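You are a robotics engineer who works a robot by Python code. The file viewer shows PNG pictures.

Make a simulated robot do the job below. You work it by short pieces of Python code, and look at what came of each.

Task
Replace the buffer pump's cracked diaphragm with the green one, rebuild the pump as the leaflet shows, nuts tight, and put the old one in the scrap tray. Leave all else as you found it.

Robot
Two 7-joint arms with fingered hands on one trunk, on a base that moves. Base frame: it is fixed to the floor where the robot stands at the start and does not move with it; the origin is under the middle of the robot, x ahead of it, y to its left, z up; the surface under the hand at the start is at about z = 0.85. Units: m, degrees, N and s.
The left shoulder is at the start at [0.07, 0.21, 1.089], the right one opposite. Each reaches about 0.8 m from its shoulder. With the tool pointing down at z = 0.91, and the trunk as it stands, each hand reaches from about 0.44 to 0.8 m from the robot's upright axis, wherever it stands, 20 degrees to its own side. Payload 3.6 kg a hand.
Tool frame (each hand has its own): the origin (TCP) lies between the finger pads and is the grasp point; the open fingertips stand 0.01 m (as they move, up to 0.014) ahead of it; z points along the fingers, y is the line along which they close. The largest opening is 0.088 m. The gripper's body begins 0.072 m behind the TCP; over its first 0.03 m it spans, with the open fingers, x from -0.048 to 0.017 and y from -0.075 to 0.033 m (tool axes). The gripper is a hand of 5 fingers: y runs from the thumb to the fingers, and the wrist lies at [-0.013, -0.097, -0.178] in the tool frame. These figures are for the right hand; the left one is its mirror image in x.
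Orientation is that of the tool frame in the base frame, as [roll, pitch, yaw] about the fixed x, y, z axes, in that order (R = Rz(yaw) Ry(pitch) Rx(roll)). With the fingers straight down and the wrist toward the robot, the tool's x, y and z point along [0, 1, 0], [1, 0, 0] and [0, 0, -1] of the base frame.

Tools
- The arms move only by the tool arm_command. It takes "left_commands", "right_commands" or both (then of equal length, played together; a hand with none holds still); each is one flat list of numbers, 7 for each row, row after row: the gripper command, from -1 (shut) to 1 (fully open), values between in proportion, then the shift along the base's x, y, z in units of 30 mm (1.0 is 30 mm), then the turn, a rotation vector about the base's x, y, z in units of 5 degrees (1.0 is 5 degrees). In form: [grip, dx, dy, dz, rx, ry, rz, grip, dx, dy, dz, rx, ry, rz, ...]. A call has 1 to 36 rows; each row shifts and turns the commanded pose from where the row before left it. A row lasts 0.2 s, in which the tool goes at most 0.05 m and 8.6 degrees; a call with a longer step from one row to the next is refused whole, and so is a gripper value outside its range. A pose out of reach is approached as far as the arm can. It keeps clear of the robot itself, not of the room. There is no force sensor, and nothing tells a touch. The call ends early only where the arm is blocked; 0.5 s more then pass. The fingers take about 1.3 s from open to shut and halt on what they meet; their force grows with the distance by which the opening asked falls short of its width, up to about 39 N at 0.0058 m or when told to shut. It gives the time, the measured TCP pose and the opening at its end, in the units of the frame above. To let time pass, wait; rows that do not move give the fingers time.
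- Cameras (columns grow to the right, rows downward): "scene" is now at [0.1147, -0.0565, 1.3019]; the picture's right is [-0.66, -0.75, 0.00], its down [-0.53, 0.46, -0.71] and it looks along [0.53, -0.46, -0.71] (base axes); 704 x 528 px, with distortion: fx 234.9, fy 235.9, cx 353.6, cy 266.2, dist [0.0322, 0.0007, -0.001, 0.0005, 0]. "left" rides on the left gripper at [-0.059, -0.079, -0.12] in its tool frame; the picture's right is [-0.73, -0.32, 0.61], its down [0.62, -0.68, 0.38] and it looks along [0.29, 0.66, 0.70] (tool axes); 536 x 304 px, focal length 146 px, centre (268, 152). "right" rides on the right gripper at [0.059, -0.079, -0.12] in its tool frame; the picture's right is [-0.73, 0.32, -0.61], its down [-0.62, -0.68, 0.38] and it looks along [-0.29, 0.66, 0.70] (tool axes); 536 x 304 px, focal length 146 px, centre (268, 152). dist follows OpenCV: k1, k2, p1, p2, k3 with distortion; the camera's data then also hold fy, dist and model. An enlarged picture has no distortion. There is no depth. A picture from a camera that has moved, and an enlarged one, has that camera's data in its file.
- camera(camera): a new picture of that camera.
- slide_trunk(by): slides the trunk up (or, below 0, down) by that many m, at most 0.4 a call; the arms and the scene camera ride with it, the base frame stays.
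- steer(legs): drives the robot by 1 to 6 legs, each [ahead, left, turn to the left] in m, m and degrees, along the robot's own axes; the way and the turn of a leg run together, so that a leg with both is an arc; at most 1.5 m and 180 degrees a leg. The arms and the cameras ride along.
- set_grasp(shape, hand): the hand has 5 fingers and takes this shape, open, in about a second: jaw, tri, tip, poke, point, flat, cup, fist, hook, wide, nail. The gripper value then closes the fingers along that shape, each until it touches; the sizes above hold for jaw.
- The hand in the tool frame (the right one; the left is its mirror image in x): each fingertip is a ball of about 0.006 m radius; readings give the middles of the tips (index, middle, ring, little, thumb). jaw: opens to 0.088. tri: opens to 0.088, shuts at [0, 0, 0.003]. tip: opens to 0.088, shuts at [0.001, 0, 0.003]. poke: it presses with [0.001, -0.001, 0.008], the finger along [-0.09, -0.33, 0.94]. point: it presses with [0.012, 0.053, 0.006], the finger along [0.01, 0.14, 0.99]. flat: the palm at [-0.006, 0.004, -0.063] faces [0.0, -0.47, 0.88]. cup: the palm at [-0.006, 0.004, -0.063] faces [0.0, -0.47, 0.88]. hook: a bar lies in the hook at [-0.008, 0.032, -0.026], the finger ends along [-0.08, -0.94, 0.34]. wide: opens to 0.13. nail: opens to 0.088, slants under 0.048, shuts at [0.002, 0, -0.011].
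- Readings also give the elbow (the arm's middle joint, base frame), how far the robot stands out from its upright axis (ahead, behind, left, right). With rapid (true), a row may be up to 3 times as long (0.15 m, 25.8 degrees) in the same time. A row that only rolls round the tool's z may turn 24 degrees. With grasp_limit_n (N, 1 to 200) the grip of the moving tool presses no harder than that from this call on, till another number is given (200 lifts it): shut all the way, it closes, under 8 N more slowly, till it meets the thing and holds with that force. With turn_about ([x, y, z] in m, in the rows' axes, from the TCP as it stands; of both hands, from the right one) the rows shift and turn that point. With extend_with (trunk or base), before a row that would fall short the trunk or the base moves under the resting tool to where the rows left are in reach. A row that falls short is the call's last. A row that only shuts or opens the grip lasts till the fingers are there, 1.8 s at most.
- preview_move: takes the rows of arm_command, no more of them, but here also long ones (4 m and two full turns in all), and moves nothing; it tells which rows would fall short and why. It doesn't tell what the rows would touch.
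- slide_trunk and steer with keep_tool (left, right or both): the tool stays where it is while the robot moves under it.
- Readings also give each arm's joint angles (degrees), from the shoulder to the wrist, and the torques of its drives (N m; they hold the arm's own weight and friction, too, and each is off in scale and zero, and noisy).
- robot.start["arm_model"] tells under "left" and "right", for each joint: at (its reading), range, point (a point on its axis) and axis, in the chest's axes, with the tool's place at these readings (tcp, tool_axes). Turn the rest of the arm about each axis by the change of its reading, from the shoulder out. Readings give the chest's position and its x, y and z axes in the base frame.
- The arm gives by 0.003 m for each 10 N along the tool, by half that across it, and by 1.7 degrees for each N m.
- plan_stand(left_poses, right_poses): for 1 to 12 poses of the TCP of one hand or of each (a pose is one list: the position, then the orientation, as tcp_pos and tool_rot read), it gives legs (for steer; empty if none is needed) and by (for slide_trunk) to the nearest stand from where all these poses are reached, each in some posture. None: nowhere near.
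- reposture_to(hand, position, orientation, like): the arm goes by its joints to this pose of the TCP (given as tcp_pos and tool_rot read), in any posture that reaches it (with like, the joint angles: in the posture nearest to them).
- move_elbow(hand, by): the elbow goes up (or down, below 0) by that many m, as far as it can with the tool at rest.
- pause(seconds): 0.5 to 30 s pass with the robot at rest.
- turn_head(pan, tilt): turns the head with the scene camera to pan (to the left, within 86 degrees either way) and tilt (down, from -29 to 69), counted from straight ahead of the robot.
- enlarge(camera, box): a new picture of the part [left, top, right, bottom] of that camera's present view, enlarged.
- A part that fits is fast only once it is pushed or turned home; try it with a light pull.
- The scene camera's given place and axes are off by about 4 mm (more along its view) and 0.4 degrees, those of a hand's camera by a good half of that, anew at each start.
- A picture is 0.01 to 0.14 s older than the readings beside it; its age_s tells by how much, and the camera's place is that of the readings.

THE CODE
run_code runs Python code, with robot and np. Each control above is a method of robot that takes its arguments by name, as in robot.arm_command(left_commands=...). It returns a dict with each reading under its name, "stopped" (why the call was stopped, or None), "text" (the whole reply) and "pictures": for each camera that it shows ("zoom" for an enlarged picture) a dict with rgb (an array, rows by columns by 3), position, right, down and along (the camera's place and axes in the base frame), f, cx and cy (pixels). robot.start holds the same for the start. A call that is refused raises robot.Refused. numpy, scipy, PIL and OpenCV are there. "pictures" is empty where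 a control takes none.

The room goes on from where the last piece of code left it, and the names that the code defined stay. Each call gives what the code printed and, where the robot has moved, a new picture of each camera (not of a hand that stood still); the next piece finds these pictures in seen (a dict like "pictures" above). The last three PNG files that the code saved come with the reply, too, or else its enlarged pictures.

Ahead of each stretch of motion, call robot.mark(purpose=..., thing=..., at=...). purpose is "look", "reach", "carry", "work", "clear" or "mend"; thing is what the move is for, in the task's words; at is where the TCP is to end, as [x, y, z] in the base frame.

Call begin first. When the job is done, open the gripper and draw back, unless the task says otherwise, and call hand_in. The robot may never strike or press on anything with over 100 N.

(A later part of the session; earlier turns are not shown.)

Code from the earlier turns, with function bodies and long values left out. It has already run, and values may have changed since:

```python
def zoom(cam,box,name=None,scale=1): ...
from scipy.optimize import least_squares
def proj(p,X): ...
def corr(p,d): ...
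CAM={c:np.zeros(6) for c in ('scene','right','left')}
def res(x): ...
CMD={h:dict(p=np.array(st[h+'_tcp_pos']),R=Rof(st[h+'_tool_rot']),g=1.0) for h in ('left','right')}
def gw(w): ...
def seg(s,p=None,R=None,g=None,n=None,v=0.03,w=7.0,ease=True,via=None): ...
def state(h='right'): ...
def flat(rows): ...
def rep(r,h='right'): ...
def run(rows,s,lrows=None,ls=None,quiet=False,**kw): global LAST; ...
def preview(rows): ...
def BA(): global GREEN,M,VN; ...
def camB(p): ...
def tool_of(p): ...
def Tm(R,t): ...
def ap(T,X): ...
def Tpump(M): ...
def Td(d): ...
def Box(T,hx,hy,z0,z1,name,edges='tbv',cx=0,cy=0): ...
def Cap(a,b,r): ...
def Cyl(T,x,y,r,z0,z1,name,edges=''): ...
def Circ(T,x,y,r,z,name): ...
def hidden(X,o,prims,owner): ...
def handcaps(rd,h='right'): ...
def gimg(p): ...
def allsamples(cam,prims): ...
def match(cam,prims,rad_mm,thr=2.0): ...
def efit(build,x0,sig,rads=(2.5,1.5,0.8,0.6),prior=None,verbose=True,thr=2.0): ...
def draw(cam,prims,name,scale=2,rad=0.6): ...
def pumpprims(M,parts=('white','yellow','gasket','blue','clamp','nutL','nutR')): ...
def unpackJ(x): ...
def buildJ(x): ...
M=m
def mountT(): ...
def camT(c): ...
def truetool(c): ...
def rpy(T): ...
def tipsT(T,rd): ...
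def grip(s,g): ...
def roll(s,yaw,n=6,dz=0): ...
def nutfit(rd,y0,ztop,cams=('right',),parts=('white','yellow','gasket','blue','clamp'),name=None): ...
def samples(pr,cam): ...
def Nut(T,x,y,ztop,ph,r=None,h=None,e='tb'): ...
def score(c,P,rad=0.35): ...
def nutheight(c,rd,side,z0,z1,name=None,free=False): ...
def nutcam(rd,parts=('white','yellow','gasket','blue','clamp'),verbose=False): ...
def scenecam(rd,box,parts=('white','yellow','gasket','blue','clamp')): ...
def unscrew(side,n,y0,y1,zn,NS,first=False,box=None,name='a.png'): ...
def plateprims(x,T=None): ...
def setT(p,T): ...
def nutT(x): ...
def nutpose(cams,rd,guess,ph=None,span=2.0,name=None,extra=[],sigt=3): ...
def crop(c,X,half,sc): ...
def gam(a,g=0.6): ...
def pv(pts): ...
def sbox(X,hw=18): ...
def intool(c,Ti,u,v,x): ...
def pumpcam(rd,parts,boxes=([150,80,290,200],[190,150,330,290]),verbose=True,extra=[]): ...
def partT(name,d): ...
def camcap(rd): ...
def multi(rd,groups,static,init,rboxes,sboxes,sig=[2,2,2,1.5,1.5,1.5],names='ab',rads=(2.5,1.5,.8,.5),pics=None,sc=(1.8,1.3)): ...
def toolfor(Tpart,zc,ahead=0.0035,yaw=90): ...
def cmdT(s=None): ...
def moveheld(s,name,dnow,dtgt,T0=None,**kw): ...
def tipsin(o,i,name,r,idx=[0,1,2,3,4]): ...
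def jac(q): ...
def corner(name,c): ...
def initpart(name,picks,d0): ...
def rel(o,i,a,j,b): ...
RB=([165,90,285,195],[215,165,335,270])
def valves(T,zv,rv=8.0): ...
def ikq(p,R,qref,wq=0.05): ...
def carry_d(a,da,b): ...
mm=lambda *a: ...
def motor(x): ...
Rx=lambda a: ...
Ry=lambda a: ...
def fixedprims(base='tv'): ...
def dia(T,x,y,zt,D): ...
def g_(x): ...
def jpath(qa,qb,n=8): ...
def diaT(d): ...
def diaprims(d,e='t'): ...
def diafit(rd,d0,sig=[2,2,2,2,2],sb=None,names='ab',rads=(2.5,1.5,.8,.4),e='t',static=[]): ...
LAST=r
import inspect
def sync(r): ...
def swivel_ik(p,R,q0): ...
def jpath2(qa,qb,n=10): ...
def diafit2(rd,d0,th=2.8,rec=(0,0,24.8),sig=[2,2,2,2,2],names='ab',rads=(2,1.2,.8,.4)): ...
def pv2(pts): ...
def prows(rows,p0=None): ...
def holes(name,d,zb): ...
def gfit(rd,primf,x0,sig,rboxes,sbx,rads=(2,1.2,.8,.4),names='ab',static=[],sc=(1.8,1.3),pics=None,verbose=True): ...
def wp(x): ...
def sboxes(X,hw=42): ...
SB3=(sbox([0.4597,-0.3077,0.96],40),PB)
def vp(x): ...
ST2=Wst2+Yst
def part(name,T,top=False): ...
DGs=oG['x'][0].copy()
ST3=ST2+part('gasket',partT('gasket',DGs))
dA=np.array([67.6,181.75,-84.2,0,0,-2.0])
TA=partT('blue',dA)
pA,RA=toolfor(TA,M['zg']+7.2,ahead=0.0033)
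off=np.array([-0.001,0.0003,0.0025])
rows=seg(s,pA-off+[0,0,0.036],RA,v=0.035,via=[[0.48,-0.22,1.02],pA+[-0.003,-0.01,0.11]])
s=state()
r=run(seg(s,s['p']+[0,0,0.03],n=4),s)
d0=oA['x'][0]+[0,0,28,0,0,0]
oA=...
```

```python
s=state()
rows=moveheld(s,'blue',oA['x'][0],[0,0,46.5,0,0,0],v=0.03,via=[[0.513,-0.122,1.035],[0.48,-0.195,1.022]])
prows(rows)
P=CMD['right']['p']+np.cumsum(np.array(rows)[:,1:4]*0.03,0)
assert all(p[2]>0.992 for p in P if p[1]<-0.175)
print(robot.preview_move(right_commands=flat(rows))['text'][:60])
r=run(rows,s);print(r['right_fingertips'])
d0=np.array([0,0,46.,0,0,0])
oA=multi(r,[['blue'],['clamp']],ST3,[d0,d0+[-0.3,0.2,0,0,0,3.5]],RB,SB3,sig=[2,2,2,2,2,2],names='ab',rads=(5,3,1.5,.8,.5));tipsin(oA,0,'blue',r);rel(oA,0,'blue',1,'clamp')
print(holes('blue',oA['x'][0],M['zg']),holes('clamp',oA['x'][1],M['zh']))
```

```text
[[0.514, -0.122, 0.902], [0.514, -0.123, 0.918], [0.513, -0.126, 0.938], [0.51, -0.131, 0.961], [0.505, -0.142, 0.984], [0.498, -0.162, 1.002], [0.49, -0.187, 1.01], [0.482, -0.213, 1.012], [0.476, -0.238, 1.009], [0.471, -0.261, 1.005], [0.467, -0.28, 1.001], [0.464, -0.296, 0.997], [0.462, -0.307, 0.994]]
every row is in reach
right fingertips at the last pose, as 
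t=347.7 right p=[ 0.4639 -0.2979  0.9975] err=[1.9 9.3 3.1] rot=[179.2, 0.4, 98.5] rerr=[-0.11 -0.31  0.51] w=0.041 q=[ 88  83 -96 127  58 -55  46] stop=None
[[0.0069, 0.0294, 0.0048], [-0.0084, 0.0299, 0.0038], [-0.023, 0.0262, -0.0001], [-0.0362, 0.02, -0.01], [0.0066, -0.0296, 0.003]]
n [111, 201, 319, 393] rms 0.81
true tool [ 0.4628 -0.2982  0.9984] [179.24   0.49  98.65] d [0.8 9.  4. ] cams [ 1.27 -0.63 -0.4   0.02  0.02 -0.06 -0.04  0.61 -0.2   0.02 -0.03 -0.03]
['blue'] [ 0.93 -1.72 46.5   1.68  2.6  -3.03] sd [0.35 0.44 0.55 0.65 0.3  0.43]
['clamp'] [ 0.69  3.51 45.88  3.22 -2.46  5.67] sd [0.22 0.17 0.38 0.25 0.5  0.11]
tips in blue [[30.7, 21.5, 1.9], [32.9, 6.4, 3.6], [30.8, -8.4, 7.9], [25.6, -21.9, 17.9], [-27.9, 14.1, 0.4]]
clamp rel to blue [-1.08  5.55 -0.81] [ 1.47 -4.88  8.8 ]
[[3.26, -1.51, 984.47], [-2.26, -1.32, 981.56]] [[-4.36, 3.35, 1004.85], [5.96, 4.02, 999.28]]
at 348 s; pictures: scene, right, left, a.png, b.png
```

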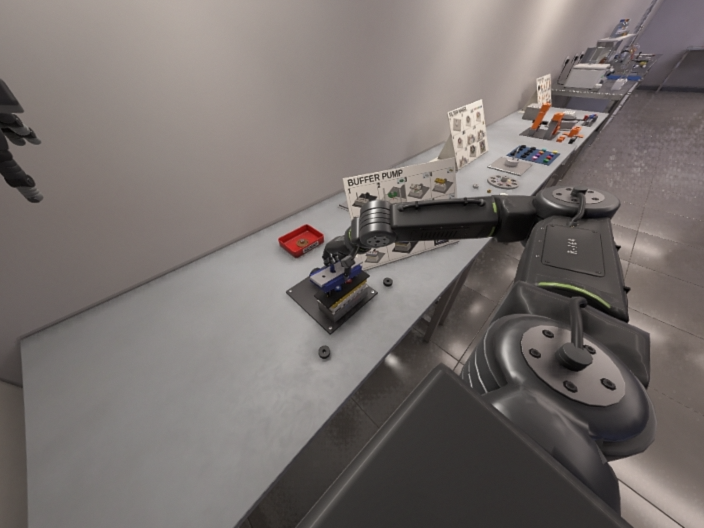

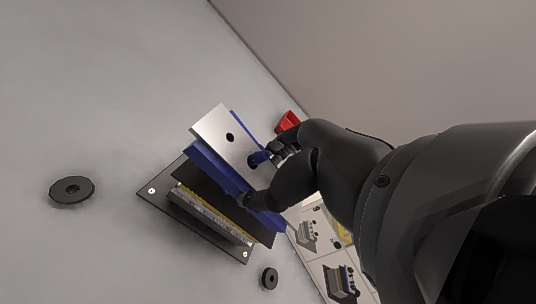

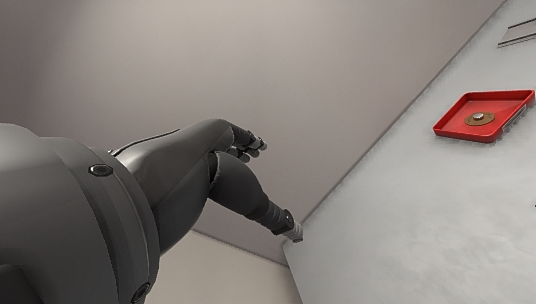

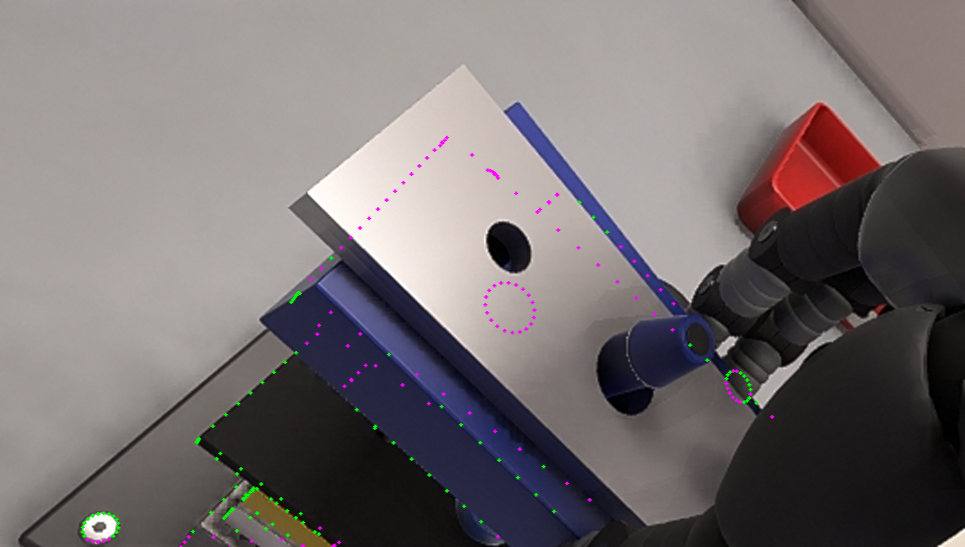

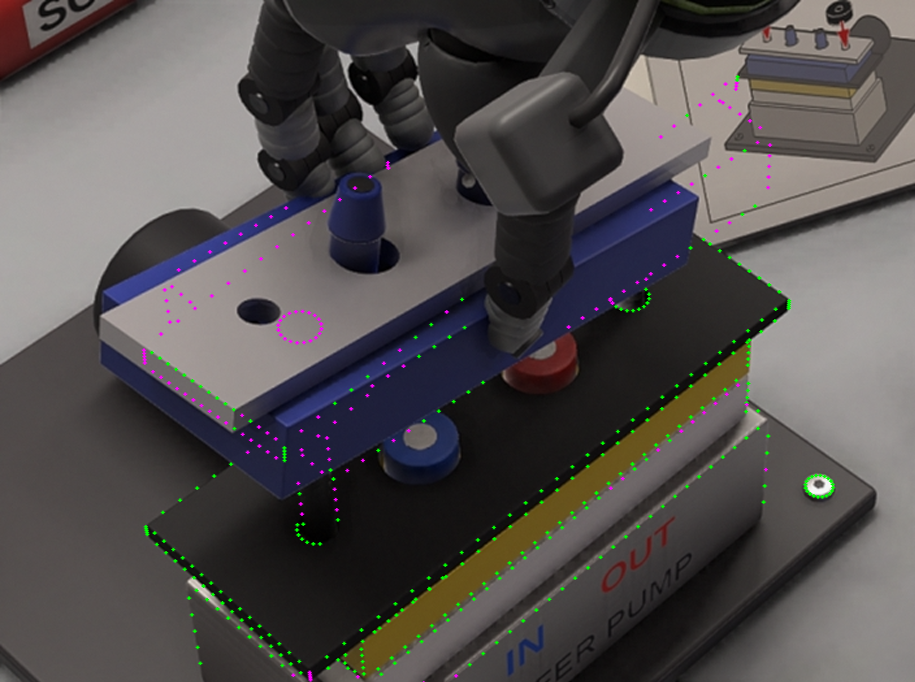

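```python
print(r['text'])
ps=zoom('scene',[305,250,381,310],'a.png',1.4)
pr=zoom('right',[170,90,320,260],'b.png',1.8)
pr=zoom('right',[235,190,315,260],'c.png',1.8)
```

```text
time: 347.7
left_tcp_pos: [0.6206, 0.0551, 1.298]
left_tool_rot: [158.4, -3.6, 80.0]
left_grip_width: 0.0877
left_shape: jaw
left_fingertips: [[-0.0045, 0.0488, 0.0019], [0.009, 0.0497, 0.0032], [0.023, 0.0494, 0.0001], [0.0354, 0.0478, -0.0154], [0.0002, -0.0499, 0.0015]]
left_joint angles: [133.4, 24.7, -110.9, 89.3, 77.5, -57.1, 61.0]
left_joint torques: [12.41, -0.6, 5.53, -3.34, -0.46, 0.31, 0.18]
left_elbow: [0.2871, 0.3147, 1.4069]
right_tcp_pos: [0.4639, -0.2979, 0.9975]
right_tool_rot: [179.2, 0.4, 98.5]
right_grip_width: 0.041
right_shape: jaw
right_fingertips: [[0.0069, 0.0294, 0.0048], [-0.0084, 0.0299, 0.0038], [-0.023, 0.0262, -0.0001], [-0.0362, 0.02, -0.01], [0.0066, -0.0296, 0.003]]
right_joint angles: [87.6, 82.8, -95.8, 127.2, 58.1, -54.7, 46.1]
right_joint torques: [4.08, 11.32, 2.65, -5.77, -1.34, -2.36, -0.59]
right_elbow: [0.1359, -0.5099, 1.2083]
right joints allow a turn about the tool's z of: [80.0, -120.0]
trunk travel left (down, up): [-0.75, 0.19]
robot x, y, heading: [0.0004, 0.001, -0.0]
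stands out: [0.678, 0.267, 0.391, 0.574]
chest position: [0.0026, 0.0034, 1.2165]
chest axes: [[1.0, 0.001, -0.0029], [-0.001, 1.0, -0.003], [0.0029, 0.003, 1.0]]
head pan, tilt: [-41.2, 44.7]
at 348 s; pictures: a.png, b.png, c.png
```

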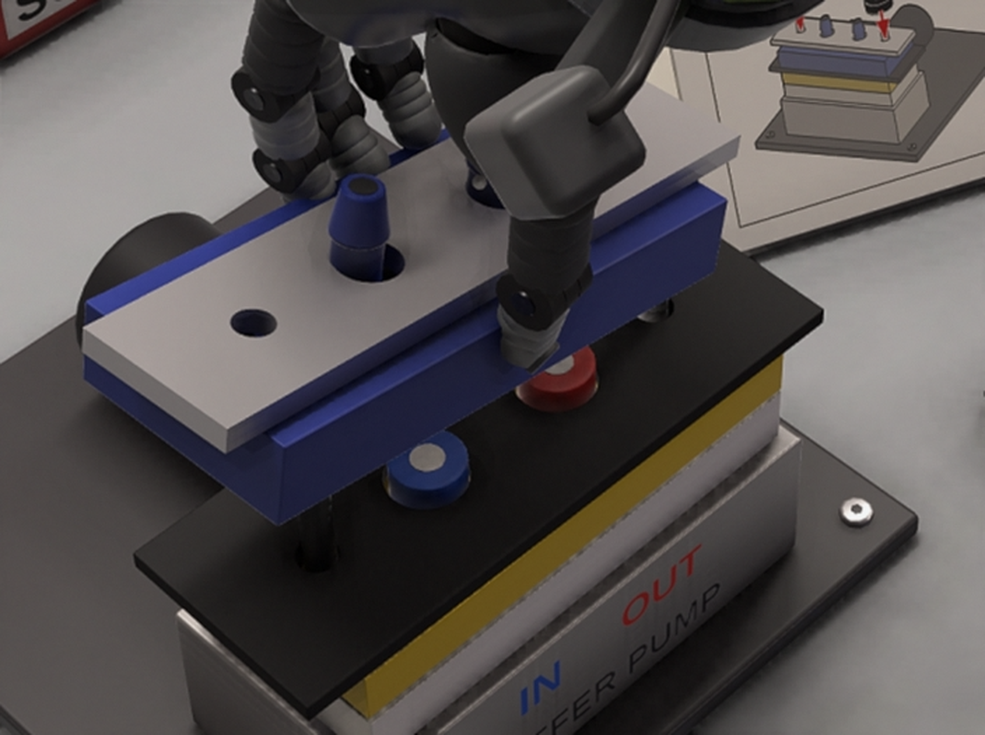

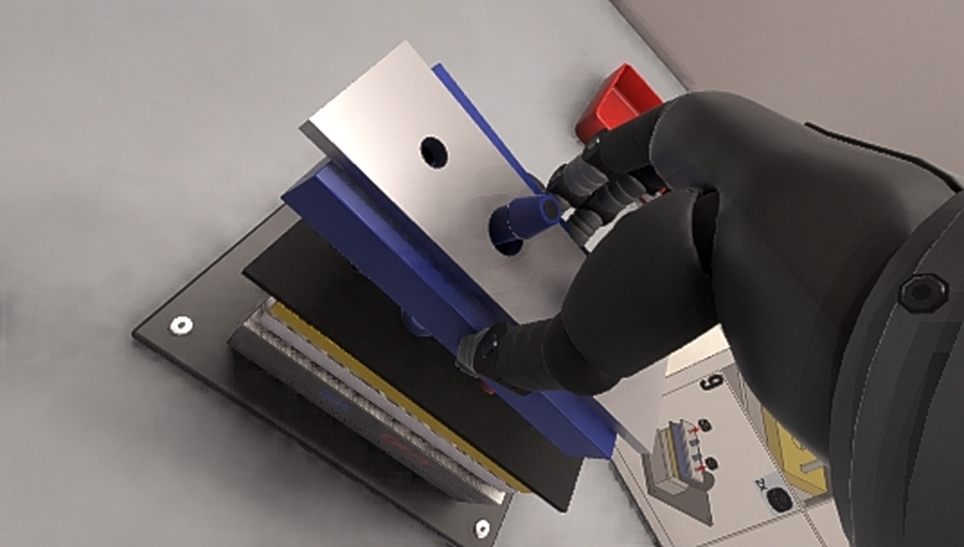

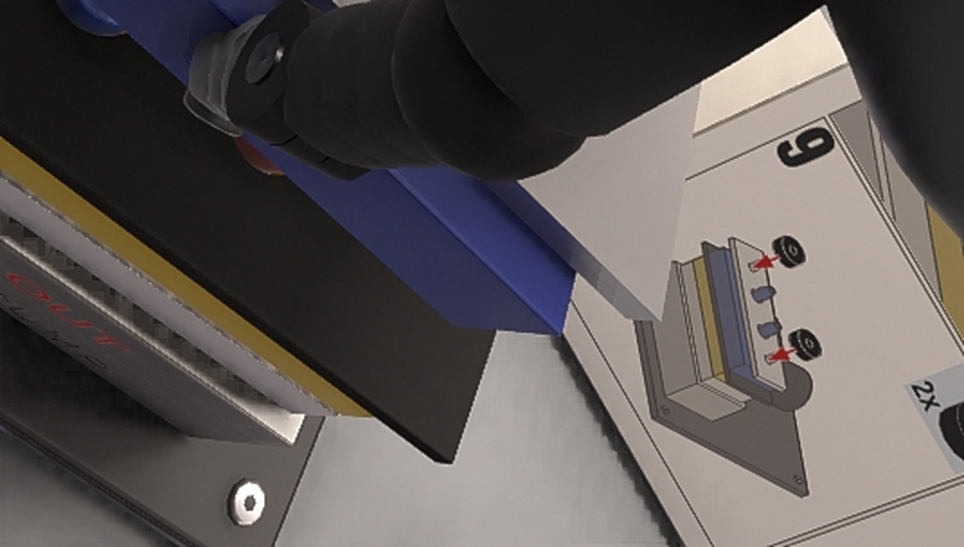

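```python
pa=zoom('scene',[305,250,381,310]);pb=zoom('right',[170,90,320,260])
ca=corr(pa,CAM['scene']+np.array([0,0.6,-0.2,0.02,-0.03,-0.03]));cb=corr(pb,CAM['right']+np.array([1,-0.5,-0.4,0,0,0]))
hx,hy,cx,cy=M['hx'],M['hy'],M['cx'],M['cy']
def pnp(name,obs,d0):
    def f(d):
        T=partT(name,d);return np.concatenate([proj(c,ap(T,np.array(X)/1000)[0])[0]-np.array(uv)/sc for c,sc,X,uv in obs])
    s_=least_squares(f,d0,loss='soft_l1');print(name,s_.x.round(2),s_.fun.round(1));return s_.x
zt,zb_=M['zh'],M['zg']
dB=pnp('blue',[(ca,1.4,[-hx,hy,zt],(274,436)),(ca,1.4,[-hx,hy,zb_],(280,523)),(ca,1.4,[-hx,-hy,zt],(727,196)),(ca,1.4,[-hx,-hy,zb_],(718,273)),(ca,1.4,[hx,hy,zt],(86,302)),(ca,1.4,[0,M['n'],M['zn']],(361,186)),(cb,1.8,[-hx,hy,zb_],(283,198)),(cb,1.8,[hx,hy,zt],(439,64)),(cb,1.8,[0,M['n'],M['zn']],(549,209))],[5,14,46,6,0,-5])
dC=pnp('clamp',[(ca,1.4,[-cx,cy,M['zc']],(225,431)),(ca,1.4,[cx,cy,M['zc']],(83,327)),(ca,1.4,[-cx,-cy,M['zc']],(739,135)),(cb,1.8,[-cx,cy,M['zc']],(311,122)),(cb,1.8,[cx,cy,M['zc']],(405,40)),(cb,1.8,[-cx,-cy,M['zc']],(655,452))],dB)
oA=multi(r,[['blue'],['clamp']],ST3,[dB,dC],RB,SB3,sig=[2,2,2,2,2,2],names='ab',rads=(2.5,1.5,.8,.5));tipsin(oA,0,'blue',r);rel(oA,0,'blue',1,'clamp')
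print(holes('blue',oA['x'][0],M['zg']),holes('clamp',oA['x'][1],M['zh']))
Tb=np.linalg.inv(partT('blue',oA['x'][0]))@Tpump(M)
print('stud tops in blue frame',(ap(Tb,np.array([[0,M['s'],M['zs']],[0,-M['s'],M['zs']]])/1000)*1000-[0,0,M['zg']]).round(1))
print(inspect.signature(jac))
```

```text
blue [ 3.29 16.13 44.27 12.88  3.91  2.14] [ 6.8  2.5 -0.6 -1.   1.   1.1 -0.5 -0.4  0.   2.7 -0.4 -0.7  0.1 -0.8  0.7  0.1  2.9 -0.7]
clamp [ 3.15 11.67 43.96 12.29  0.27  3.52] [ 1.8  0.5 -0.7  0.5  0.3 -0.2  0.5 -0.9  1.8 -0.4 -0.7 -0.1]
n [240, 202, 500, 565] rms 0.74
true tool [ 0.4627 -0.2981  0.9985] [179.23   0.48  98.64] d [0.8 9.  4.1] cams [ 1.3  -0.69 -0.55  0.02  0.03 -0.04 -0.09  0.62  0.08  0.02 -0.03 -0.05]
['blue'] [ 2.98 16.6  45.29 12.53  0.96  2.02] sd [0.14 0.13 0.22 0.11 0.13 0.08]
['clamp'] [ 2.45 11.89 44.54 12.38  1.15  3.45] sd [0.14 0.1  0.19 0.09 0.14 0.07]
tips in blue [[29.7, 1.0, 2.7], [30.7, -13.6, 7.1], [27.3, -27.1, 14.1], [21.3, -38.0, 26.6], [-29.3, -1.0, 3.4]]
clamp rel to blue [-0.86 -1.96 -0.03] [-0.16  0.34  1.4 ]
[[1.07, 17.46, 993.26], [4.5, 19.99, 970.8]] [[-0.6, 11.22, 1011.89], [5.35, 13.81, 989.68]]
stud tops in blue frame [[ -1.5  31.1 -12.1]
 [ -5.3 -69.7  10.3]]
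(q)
at 348 s; pictures: a.png, b.png
```

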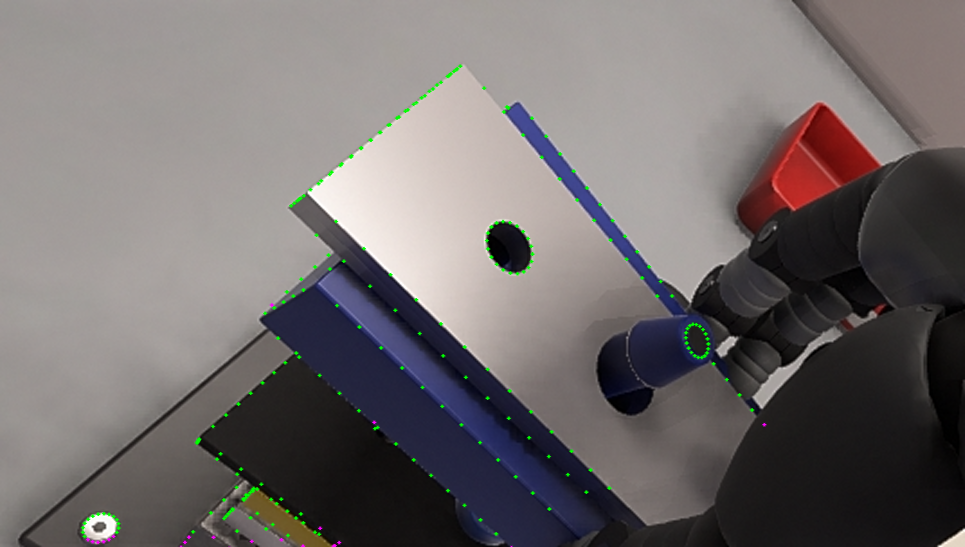

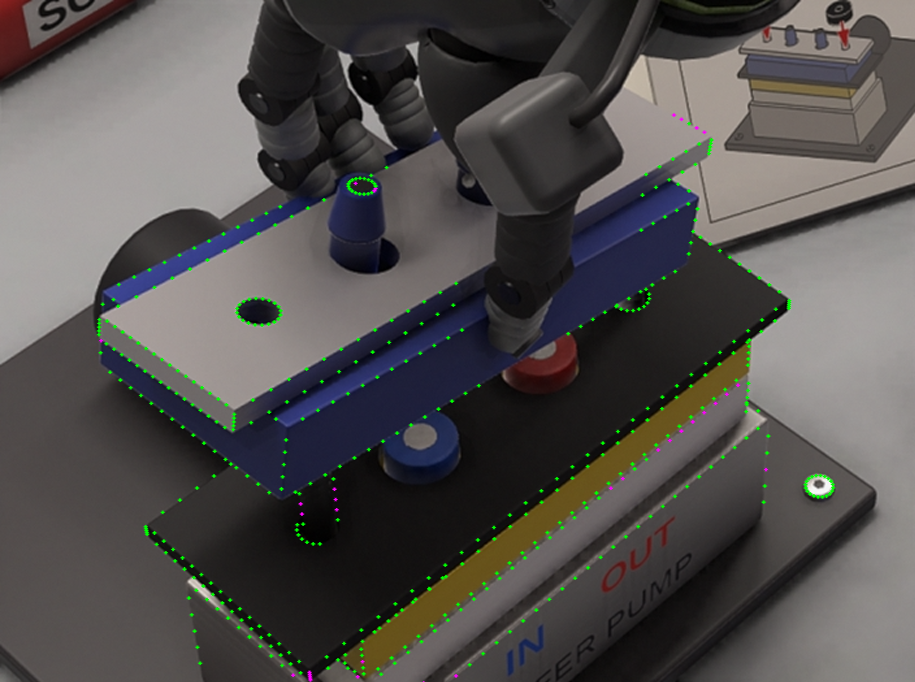

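```python
robot.mark(purpose='mend',thing='blue head off the stud and level',at=[0.46,-0.307,1.003])
Tin=np.linalg.inv(partT('blue',oA['x'][0]))@oA['T']     # tool in the head's frame
offv=np.array([-0.0005,0.0012,0.0025])
def cmdfor(d):
    T=partT('blue',d)@Tin;return T[:3,3]-offv,T[:3,:3]
s=state()
rows=seg(s,s['p']+[0,0.0125,0.002],n=2,ease=False)
p,R=cmdfor([2,19,52,0,0,0]);rows+=seg(s,p,R,n=3,ease=False)
p,R=cmdfor([0,0,51,0,0,0]);rows+=seg(s,p,R,n=2,ease=False)
prows(rows);print(rpy(Tm(R,p)))
print(robot.preview_move(right_commands=flat(rows))['text'][:100])
r=run(rows,s);print(r['right_fingertips'],r['right_joint torques'])
d0=np.array([0,0,51.,0,0,0])
pics=([zoom('right',b) for b in ([165,80,295,195],[215,165,335,270])],[zoom('scene',b) for b in SB3])
oA=multi(r,[['blue'],['clamp']],ST3,[d0,d0+[-0.8,-2,0,0,0,1.4]],RB,SB3,sig=[2,2,2,2,2,2],names='ab',rads=(5,3,1.5,.8,.5),pics=pics);tipsin(oA,0,'blue',r);rel(oA,0,'blue',1,'clamp')
print(holes('blue',oA['x'][0],M['zg']),holes('clamp',oA['x'][1],M['zh']))
```

```text
[[0.462, -0.301, 0.995], [0.462, -0.295, 0.996], [0.462, -0.295, 0.999], [0.462, -0.295, 1.002], [0.462, -0.295, 1.004], [0.461, -0.305, 1.004], [0.461, -0.314, 1.003]]
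[178.89  13.05  96.56]
every row is in reach
right fingertips at the last pose, as now bent (base frame): [[0.489, -0.303, 
t=350.5 right p=[ 0.4594 -0.3132  1.004 ] err=[-1.7  1.3  0.8] rot=[178.8, 13.2, 96.7] rerr=[-0.14 -0.1   0.16] w=0.0422 q=[ 88  80 -95 132  47 -68  50] stop=None
[[0.0054, 0.0285, 0.0033], [-0.0094, 0.0282, 0.0042], [-0.023, 0.0257, 0.0003], [-0.0362, 0.02, -0.01], [0.0042, -0.0307, 0.0028]] [6.55, 1.32, 5.0, 0.56, -0.53, 0.2, -0.02]
n [290, 162, 419, 488] rms 0.73
true tool [ 0.4601 -0.3135  1.0048] [178.82  13.21  96.73] d [-1.1  1.   1.7] cams [ 0.08 -0.95 -0.54  0.05 -0.03 -0.01 -0.04  0.57 -0.11  0.02 -0.03 -0.03]
['blue'] [-1.06 -1.6  47.82 -1.73 -1.4  -2.72] sd [0.16 0.15 0.24 0.15 0.17 0.1 ]
['clamp'] [-2.11 -3.54 47.14 -2.06 -1.65 -1.63] sd [0.24 0.1  0.32 0.21 0.22 0.14]
tips in blue [[29.4, 2.5, 6.2], [30.3, -12.1, 8.2], [28.9, -24.8, 14.7], [24.2, -36.2, 27.4], [-29.5, -3.6, 7.0]]
clamp rel to blue [-0.65 -2.34 -0.72] [-0.31 -0.27  1.09]
[[1.64, -1.99, 982.8], [-3.3, -1.82, 985.86]] [[-0.53, -3.7, 1001.48], [-3.53, -3.59, 1005.15]]
at 351 s; pictures: scene, right, left, a.png, b.png
```

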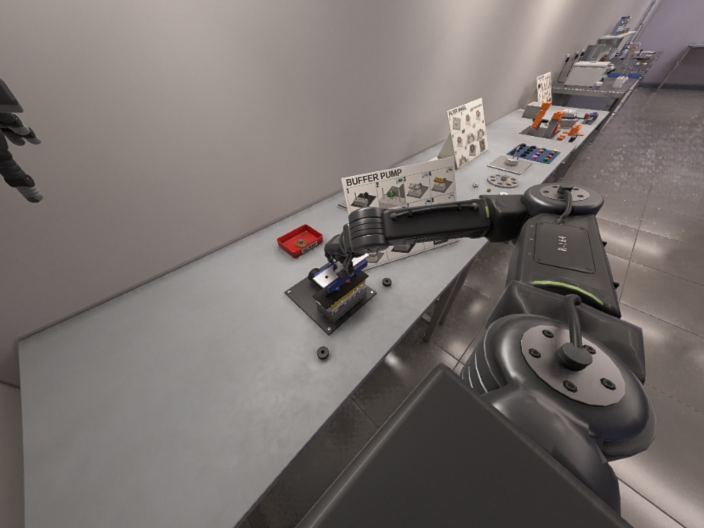

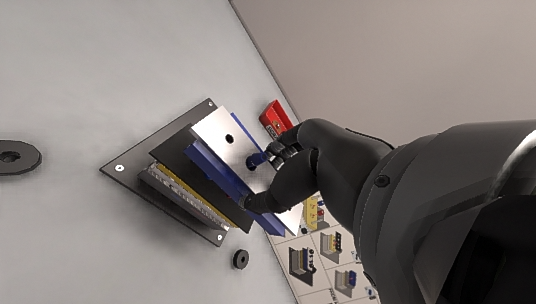

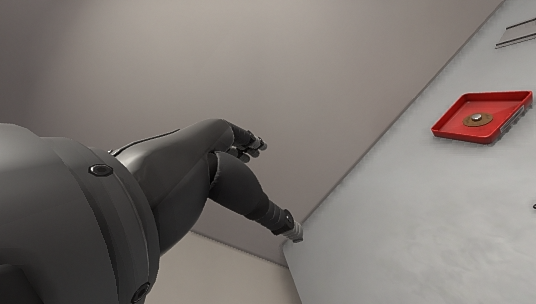

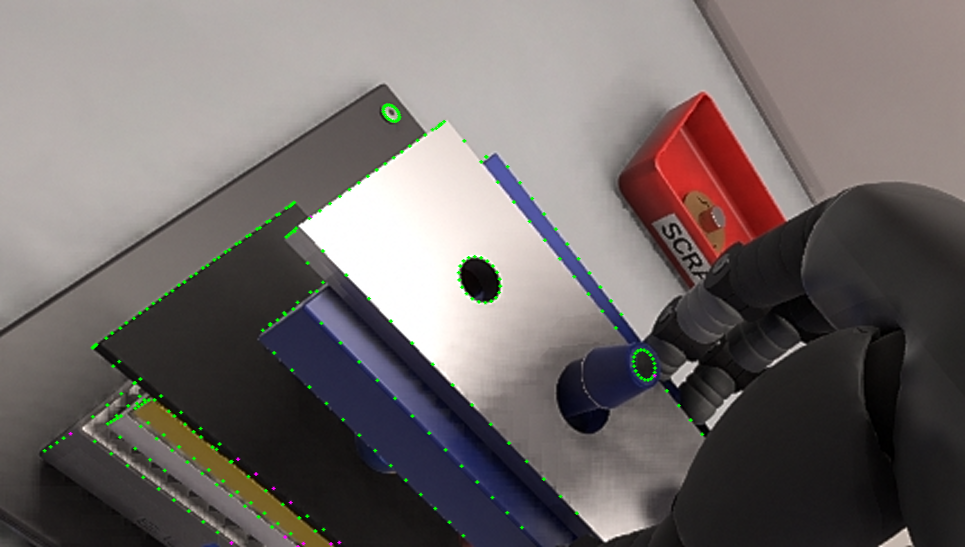

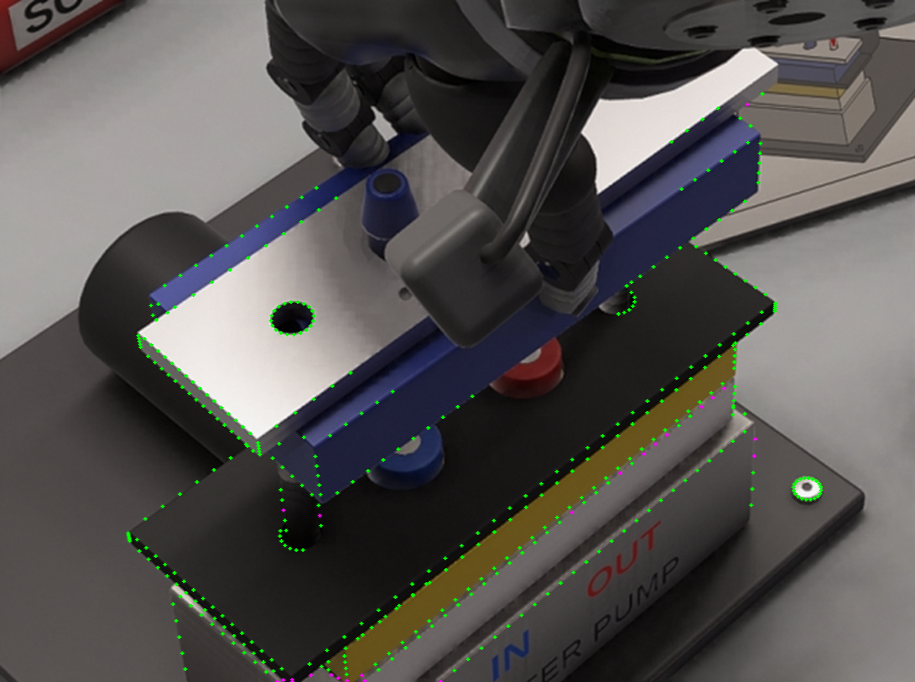

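```python
robot.mark(purpose='carry',thing='blue head with the clamp plate onto the studs',at=[0.46,-0.312,0.957])
s=state()
rows=moveheld(s,'blue',oA['x'][0],[0,-0.2,45.2,0,0,0.1],n=2,ease=False)
rows+=seg(s,s['p']+[0,0,-0.0115],n=3,ease=False)
r=run(rows,s);print(r['right_fingertips'],r['right_joint torques'])
pics=([zoom('right',b) for b in ([165,80,295,195],)],[zoom('scene',b) for b in SB3[:1]])
pics[0].append(pics[0][0]);
d0=np.array([0,0,34.,0,0,0])
oA=multi(r,[['blue'],['clamp']],ST3,[d0,d0+[-0.65,-2.3,0,0,0,1.1]],RB,SB3,sig=[2,2,2,2,2,2],names='ab',rads=(6,4,2.5,1.5,.8,.5),pics=pics);tipsin(oA,0,'blue',r);rel(oA,0,'blue',1,'clamp')
print(holes('blue',oA['x'][0],M['zg']),holes('clamp',oA['x'][1],M['zh']))
```

```text
t=352.1 right p=[ 0.4606 -0.3107  0.9919] err=[-2.   2.4  3. ] rot=[-179.8, 11.6, 99.8] rerr=[-0.35 -0.08  0.14] w=0.0422 q=[ 86  80 -95 130  49 -64  47] stop=None
[[0.006, 0.0286, 0.004], [-0.0094, 0.0282, 0.0042], [-0.0223, 0.0263, 0.0002], [-0.0362, 0.0187, -0.0102], [0.0044, -0.0298, 0.0033]] [6.24, 0.43, 4.91, 0.55, -0.46, 0.23, -0.02]
n [278, 278, 415] rms 0.7
true tool [ 0.4605 -0.3111  0.9927] [-179.76   11.7    99.72] d [-2.1  2.   3.8] cams [ 0.77  1.49 -0.59 -0.07  0.04 -0.02 -0.06  0.5   0.31  0.01 -0.04 -0.06]
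['blue'] [-0.85  0.93 35.41 -1.22  0.43  0.48] sd [0.14 0.11 0.23 0.17 0.17 0.11]
['clamp'] [-1.63 -1.09 35.22 -1.49  0.08  1.62] sd [0.22 0.08 0.32 0.21 0.21 0.14]
tips in blue [[29.4, 2.7, 5.9], [30.1, -12.5, 8.6], [29.1, -24.5, 14.8], [22.4, -36.9, 27.6], [-28.8, -3.3, 6.6]]
clamp rel to blue [-0.89 -2.28 -0.24] [-0.28 -0.35  1.13]
[[-1.36, 0.71, 970.83], [-0.49, 0.74, 973.02]] [[-3.09, -1.2, 990.06], [-0.18, -1.13, 992.74]]
at 352 s; pictures: scene, right, a.png, b.png
```

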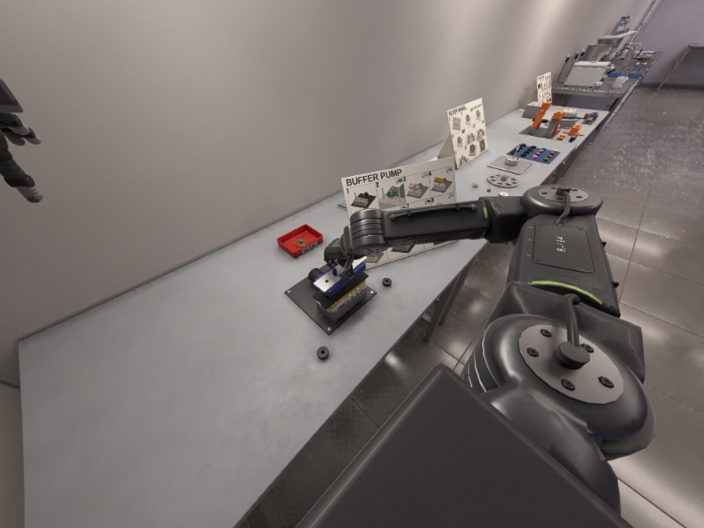

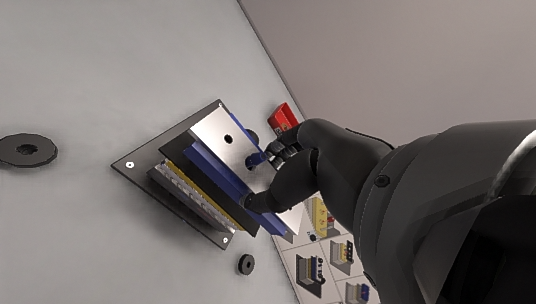

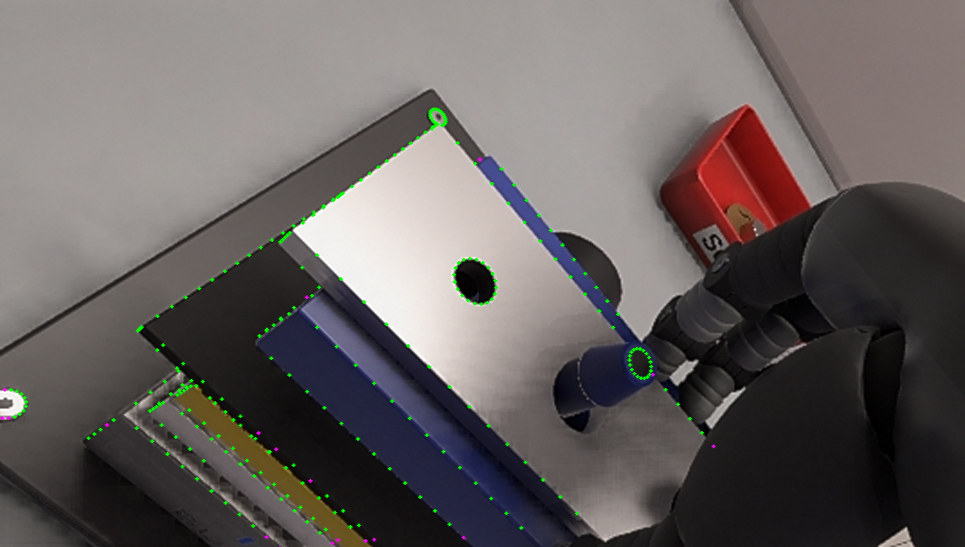

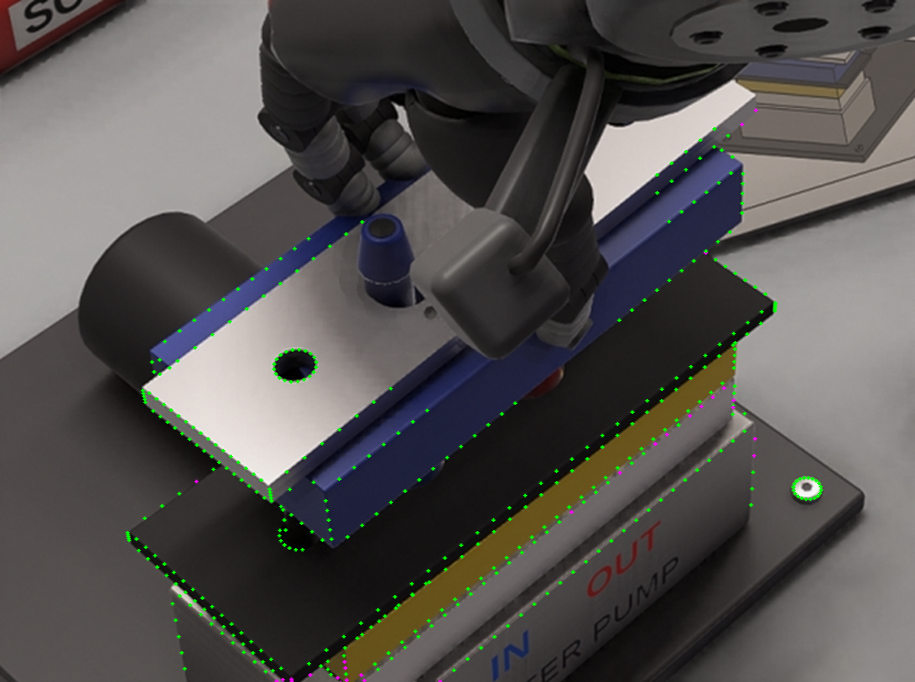

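```python
s=state()
rows=moveheld(s,'blue',oA['x'][0],[0.8,1.4,25,-0.2,0,-0.8],n=2,ease=False)
rows+=seg(s,s['p']+[0,0,-0.0078],n=3,ease=False)
r=run(rows,s);print(r['right_fingertips'],r['right_joint torques'])
pics=([zoom('right',b) for b in ([165,80,295,195],[120,90,300,260])],[zoom('scene',b) for b in SB3[:1]])
d0=np.array([0.5,1,18.,0,0,-0.5])
oA=multi(r,[['blue'],['clamp']],ST3,[d0,d0+[-0.85,-2.2,0.5,0,0,1.1]],RB,SB3,sig=[2,2,2,2,2,2],names='ab',rads=(5,3,1.5,.8,.5),pics=pics);tipsin(oA,0,'blue',r);rel(oA,0,'blue',1,'clamp')
print(holes('blue',oA['x'][0],M['zg']),holes('clamp',oA['x'][1],M['zh']))
```

```text
t=353.7 right p=[ 0.4622 -0.311   0.9734] err=[-1.8  1.7  2.9] rot=[179.9, 10.3, 98.5] rerr=[-0.06  0.19  0.17] w=0.0427 q=[ 84  79 -96 129  46 -62  50] stop=None
[[0.005, 0.0278, 0.0038], [-0.0098, 0.0273, 0.0041], [-0.023, 0.0211, -0.0002], [-0.0362, 0.0187, -0.0102], [0.0047, -0.0314, 0.0031]] [6.16, 0.11, 4.82, -0.03, -0.59, 0.49, 0.05]
n [290, 401, 405] rms 0.7
true tool [ 0.4622 -0.3113  0.9738] [179.9   10.33  98.46] d [-1.8  1.4  3.2] cams [ 0.54 -0.46 -0.89  0.02  0.03 -0.09  0.08  0.46  0.36 -0.   -0.05 -0.06]
['blue'] [-0.19  0.4  16.88  2.05  1.03 -0.34] sd [0.18 0.11 0.27 0.24 0.19 0.16]
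['clamp'] [-0.57 -1.63 20.85  0.14 -0.49  0.74] sd [0.22 0.08 0.32 0.22 0.23 0.14]
tips in blue [[29.7, 2.2, 6.5], [30.2, -12.3, 9.3], [24.7, -24.7, 16.3], [22.9, -35.6, 28.8], [-29.4, -2.2, 6.2]]
clamp rel to blue [-0.67 -1.43  4.02] [-1.92 -1.51  1.09]
[[-0.05, 0.71, 955.24], [-0.69, 0.78, 951.55]] [[-1.22, -1.62, 977.15], [0.12, -1.62, 976.9]]
at 354 s; pictures: scene, right, a.png, b.png
```

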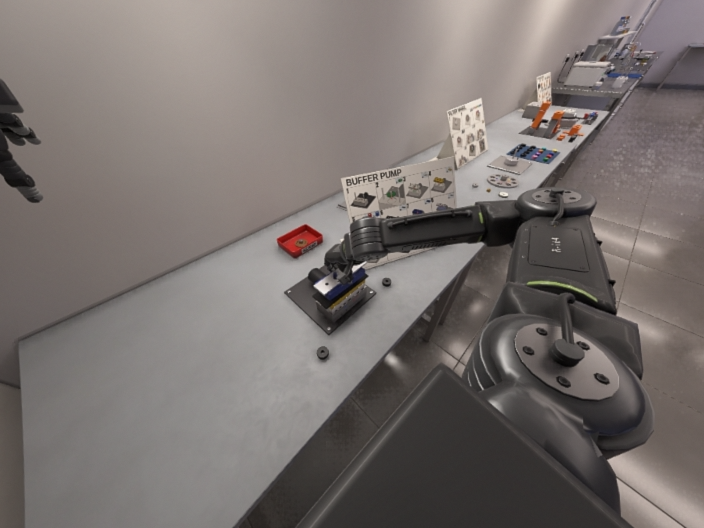

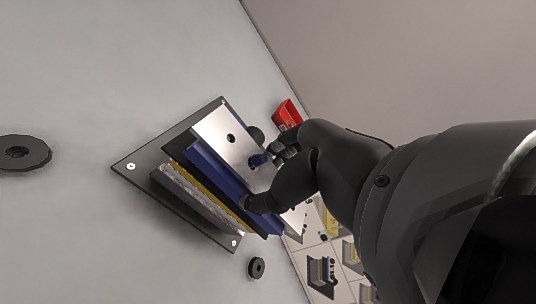

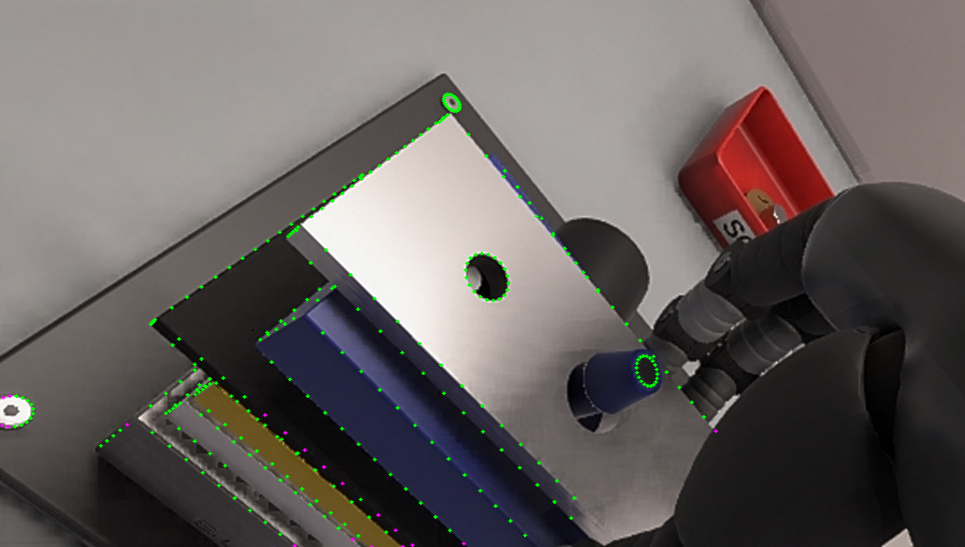

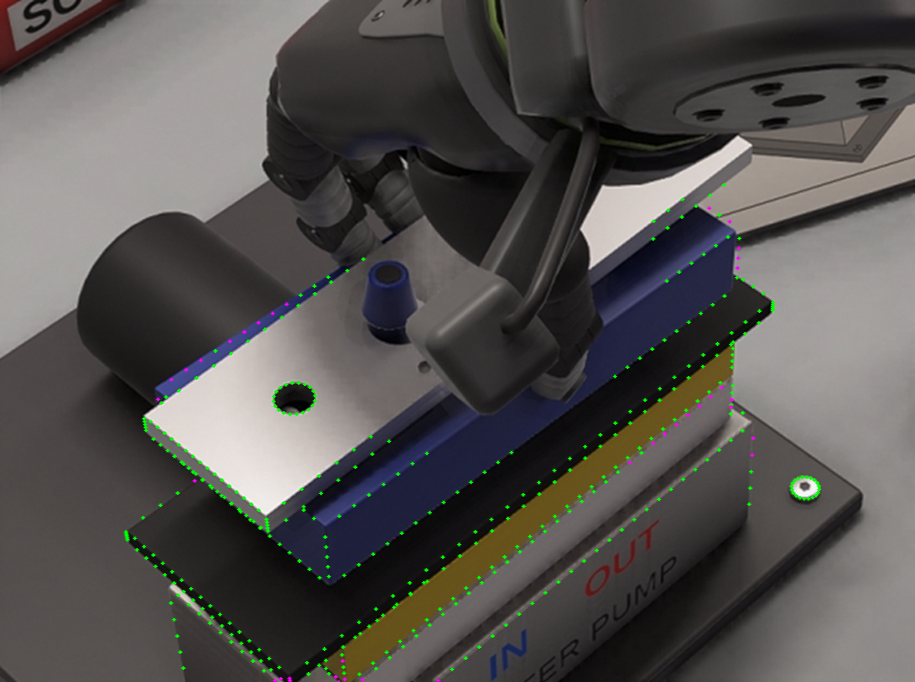

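```python
robot.mark(purpose='mend',thing='line the clamp plate up with the studs',at=(CMD['right']['p']+[0,0,0.004]).round(4).tolist())
s=state()
d1=np.array([-0.8,-1.3,17.6,0.3,0.5,0.3])
rows=moveheld(s,'blue',oA['x'][0],d1,n=1)
rows+=[[s['g'],0,0,0,0,0,0]]
rows+=seg(s,s['p']+[0,0,0.0052],n=2,ease=False)
r=run(rows,s);print(r['right_fingertips'],r['right_joint torques'])
def fitA(r,dB,dC,rads=(4,2.5,1.5,.8,.5),names='ab'):
    pics=([zoom('right',b) for b in ([165,80,295,195],[120,90,300,260])],[zoom('scene',b) for b in SB3[:1]])
    o=multi(r,[['blue'],['clamp']],ST3,[dB,dC],RB,SB3,sig=[2,2,2,2,2,2],names=names,rads=rads,pics=pics);tipsin(o,0,'blue',r);rel(o,0,'blue',1,'clamp')
    print(holes('blue',o['x'][0],M['zg']),holes('clamp',o['x'][1],M['zh']));return o
oA=fitA(r,[-0.6,-0.7,22,0,0,0.2],[-0.6,-1.6,22,0,0,0.74])
```

```text
t=355.1 right p=[ 0.4625 -0.3105  0.979 ] err=[-1.   3.7  2.3] rot=[179.3, 11.8, 98.9] rerr=[0.23 0.07 0.04] w=0.0415 q=[ 84  79 -96 129  45 -63  50] stop=None
[[0.0053, 0.0265, 0.0046], [-0.0098, 0.0273, 0.0041], [-0.0233, 0.0183, 0.0002], [-0.0362, 0.0187, -0.0102], [0.0047, -0.0314, 0.0031]] [7.5, 0.52, 5.64, -0.55, -0.95, 0.48, 0.04]
n [286, 414, 397] rms 0.69
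true tool [ 0.4627 -0.3123  0.9791] [179.36  11.9   98.99] d [-0.9  2.   2.4] cams [ 0.49  0.71  0.07  0.    0.01 -0.05  0.2   0.36 -0.03 -0.   -0.05 -0.06]
['blue'] [ 0.61 -0.53 19.98  0.65  0.99  0.23] sd [0.14 0.11 0.25 0.18 0.23 0.12]
['clamp'] [-0.74 -1.82 21.37  0.42 -2.63 -0.29] sd [0.21 0.08 0.3  0.21 0.23 0.13]
tips in blue [[27.9, 1.9, 8.0], [29.7, -12.6, 11.8], [21.4, -25.5, 18.3], [22.2, -35.8, 31.2], [-29.8, -2.5, 8.0]]
clamp rel to blue [-1.6  -1.12  1.37] [-0.23 -3.62 -0.5 ]
[[0.24, -0.42, 957.07], [0.64, -0.41, 955.9]] [[-0.35, -1.8, 977.93], [-0.85, -1.79, 977.16]]
at 355 s; pictures: scene, right, a.png, b.png
```

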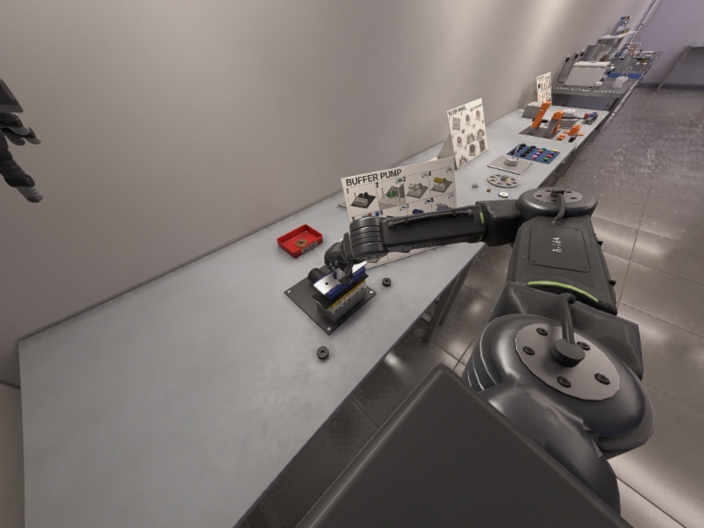

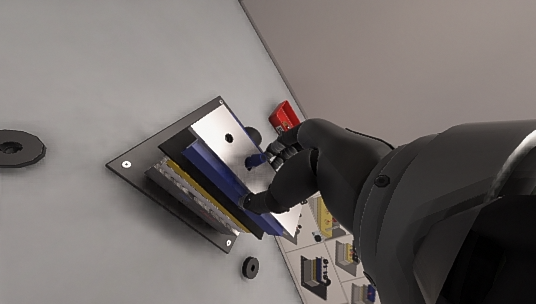

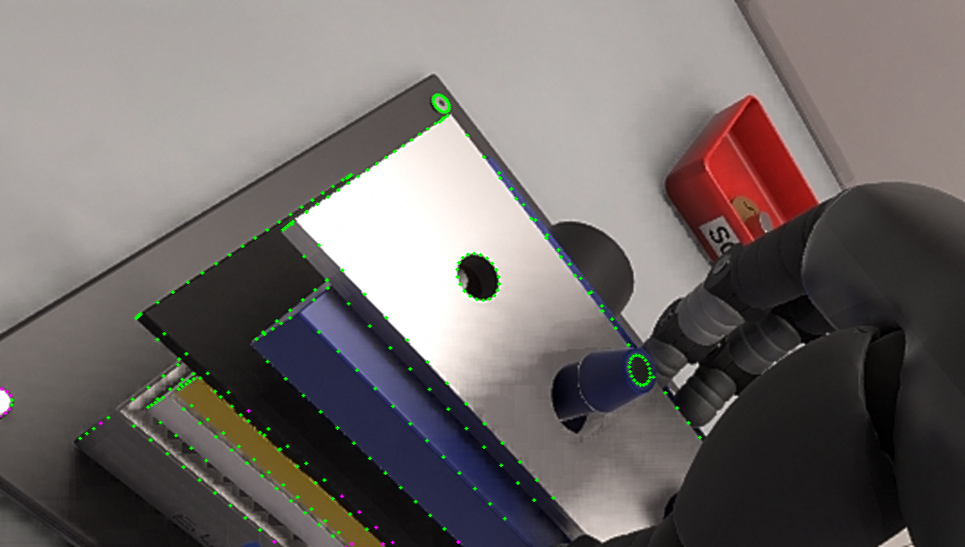

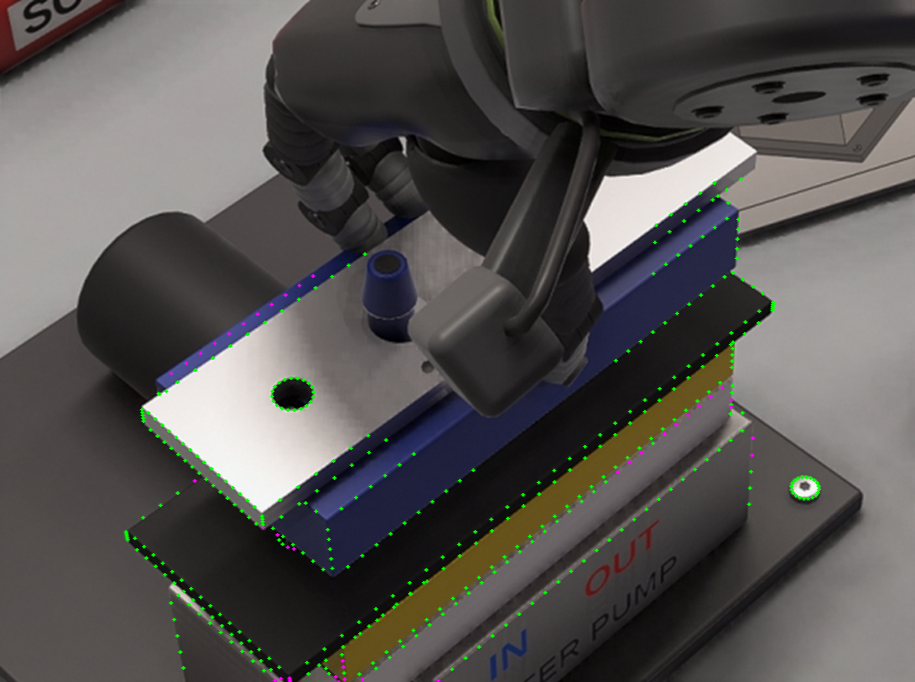

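```python
s=state()
rows=seg(s,s['p']+[0.0001,0.0027,0],n=1)
rows+=seg(s,s['p']+[0,0,-0.0075],n=3,ease=False)
r=run(rows,s);print(r['right_fingertips'],r['right_joint torques'])
oA=fitA(r,[0.5,0.8,13,1,0.5,0.2],[-0.6,-0.4,14.5,0,0,-0.3],rads=(6,4,2.5,1.5,.8,.5))
```

```text
t=356.5 right p=[ 0.4627 -0.3088  0.9712] err=[-0.9  2.7  2. ] rot=[179.3, 11.9, 98.8] rerr=[ 0.14  0.05 -0.06] w=0.0423 q=[ 85  79 -99 129  43 -62  51] stop=None
[[0.0053, 0.0265, 0.0046], [-0.0102, 0.0266, 0.0025], [-0.0224, 0.019, -0.0008], [-0.0348, 0.0199, -0.01], [0.0043, -0.0325, 0.0029]] [5.82, -0.59, 4.77, 0.34, -0.51, 0.46, 0.12]
n [297, 420, 387] rms 0.71
true tool [ 0.4623 -0.3103  0.9728] [179.26  11.99  98.92] d [-1.3  1.2  3.6] cams [-0.04  0.45  0.48 -0.02 -0.01  0.01  0.12  0.51  0.42  0.   -0.05 -0.08]
['blue'] [ 0.44  0.51 13.94 -3.12  0.22  0.27] sd [0.16 0.11 0.25 0.22 0.18 0.14]
['clamp'] [-0.75 -0.17 15.64 -5.11  0.1   0.07] sd [0.18 0.07 0.3  0.22 0.23 0.13]
tips in blue [[28.1, 2.3, 7.5], [29.1, -12.6, 12.0], [22.3, -24.7, 17.0], [23.7, -35.4, 28.0], [-30.7, -2.5, 8.1]]
clamp rel to blue [-1.25 -1.46  1.64] [-1.99 -0.11 -0.2 ]
[[0.16, -0.1, 947.65], [0.65, 0.05, 953.27]] [[-0.83, -0.64, 967.23], [-0.69, -0.23, 976.43]]
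at 357 s; pictures: scene, right, a.png, b.png
```

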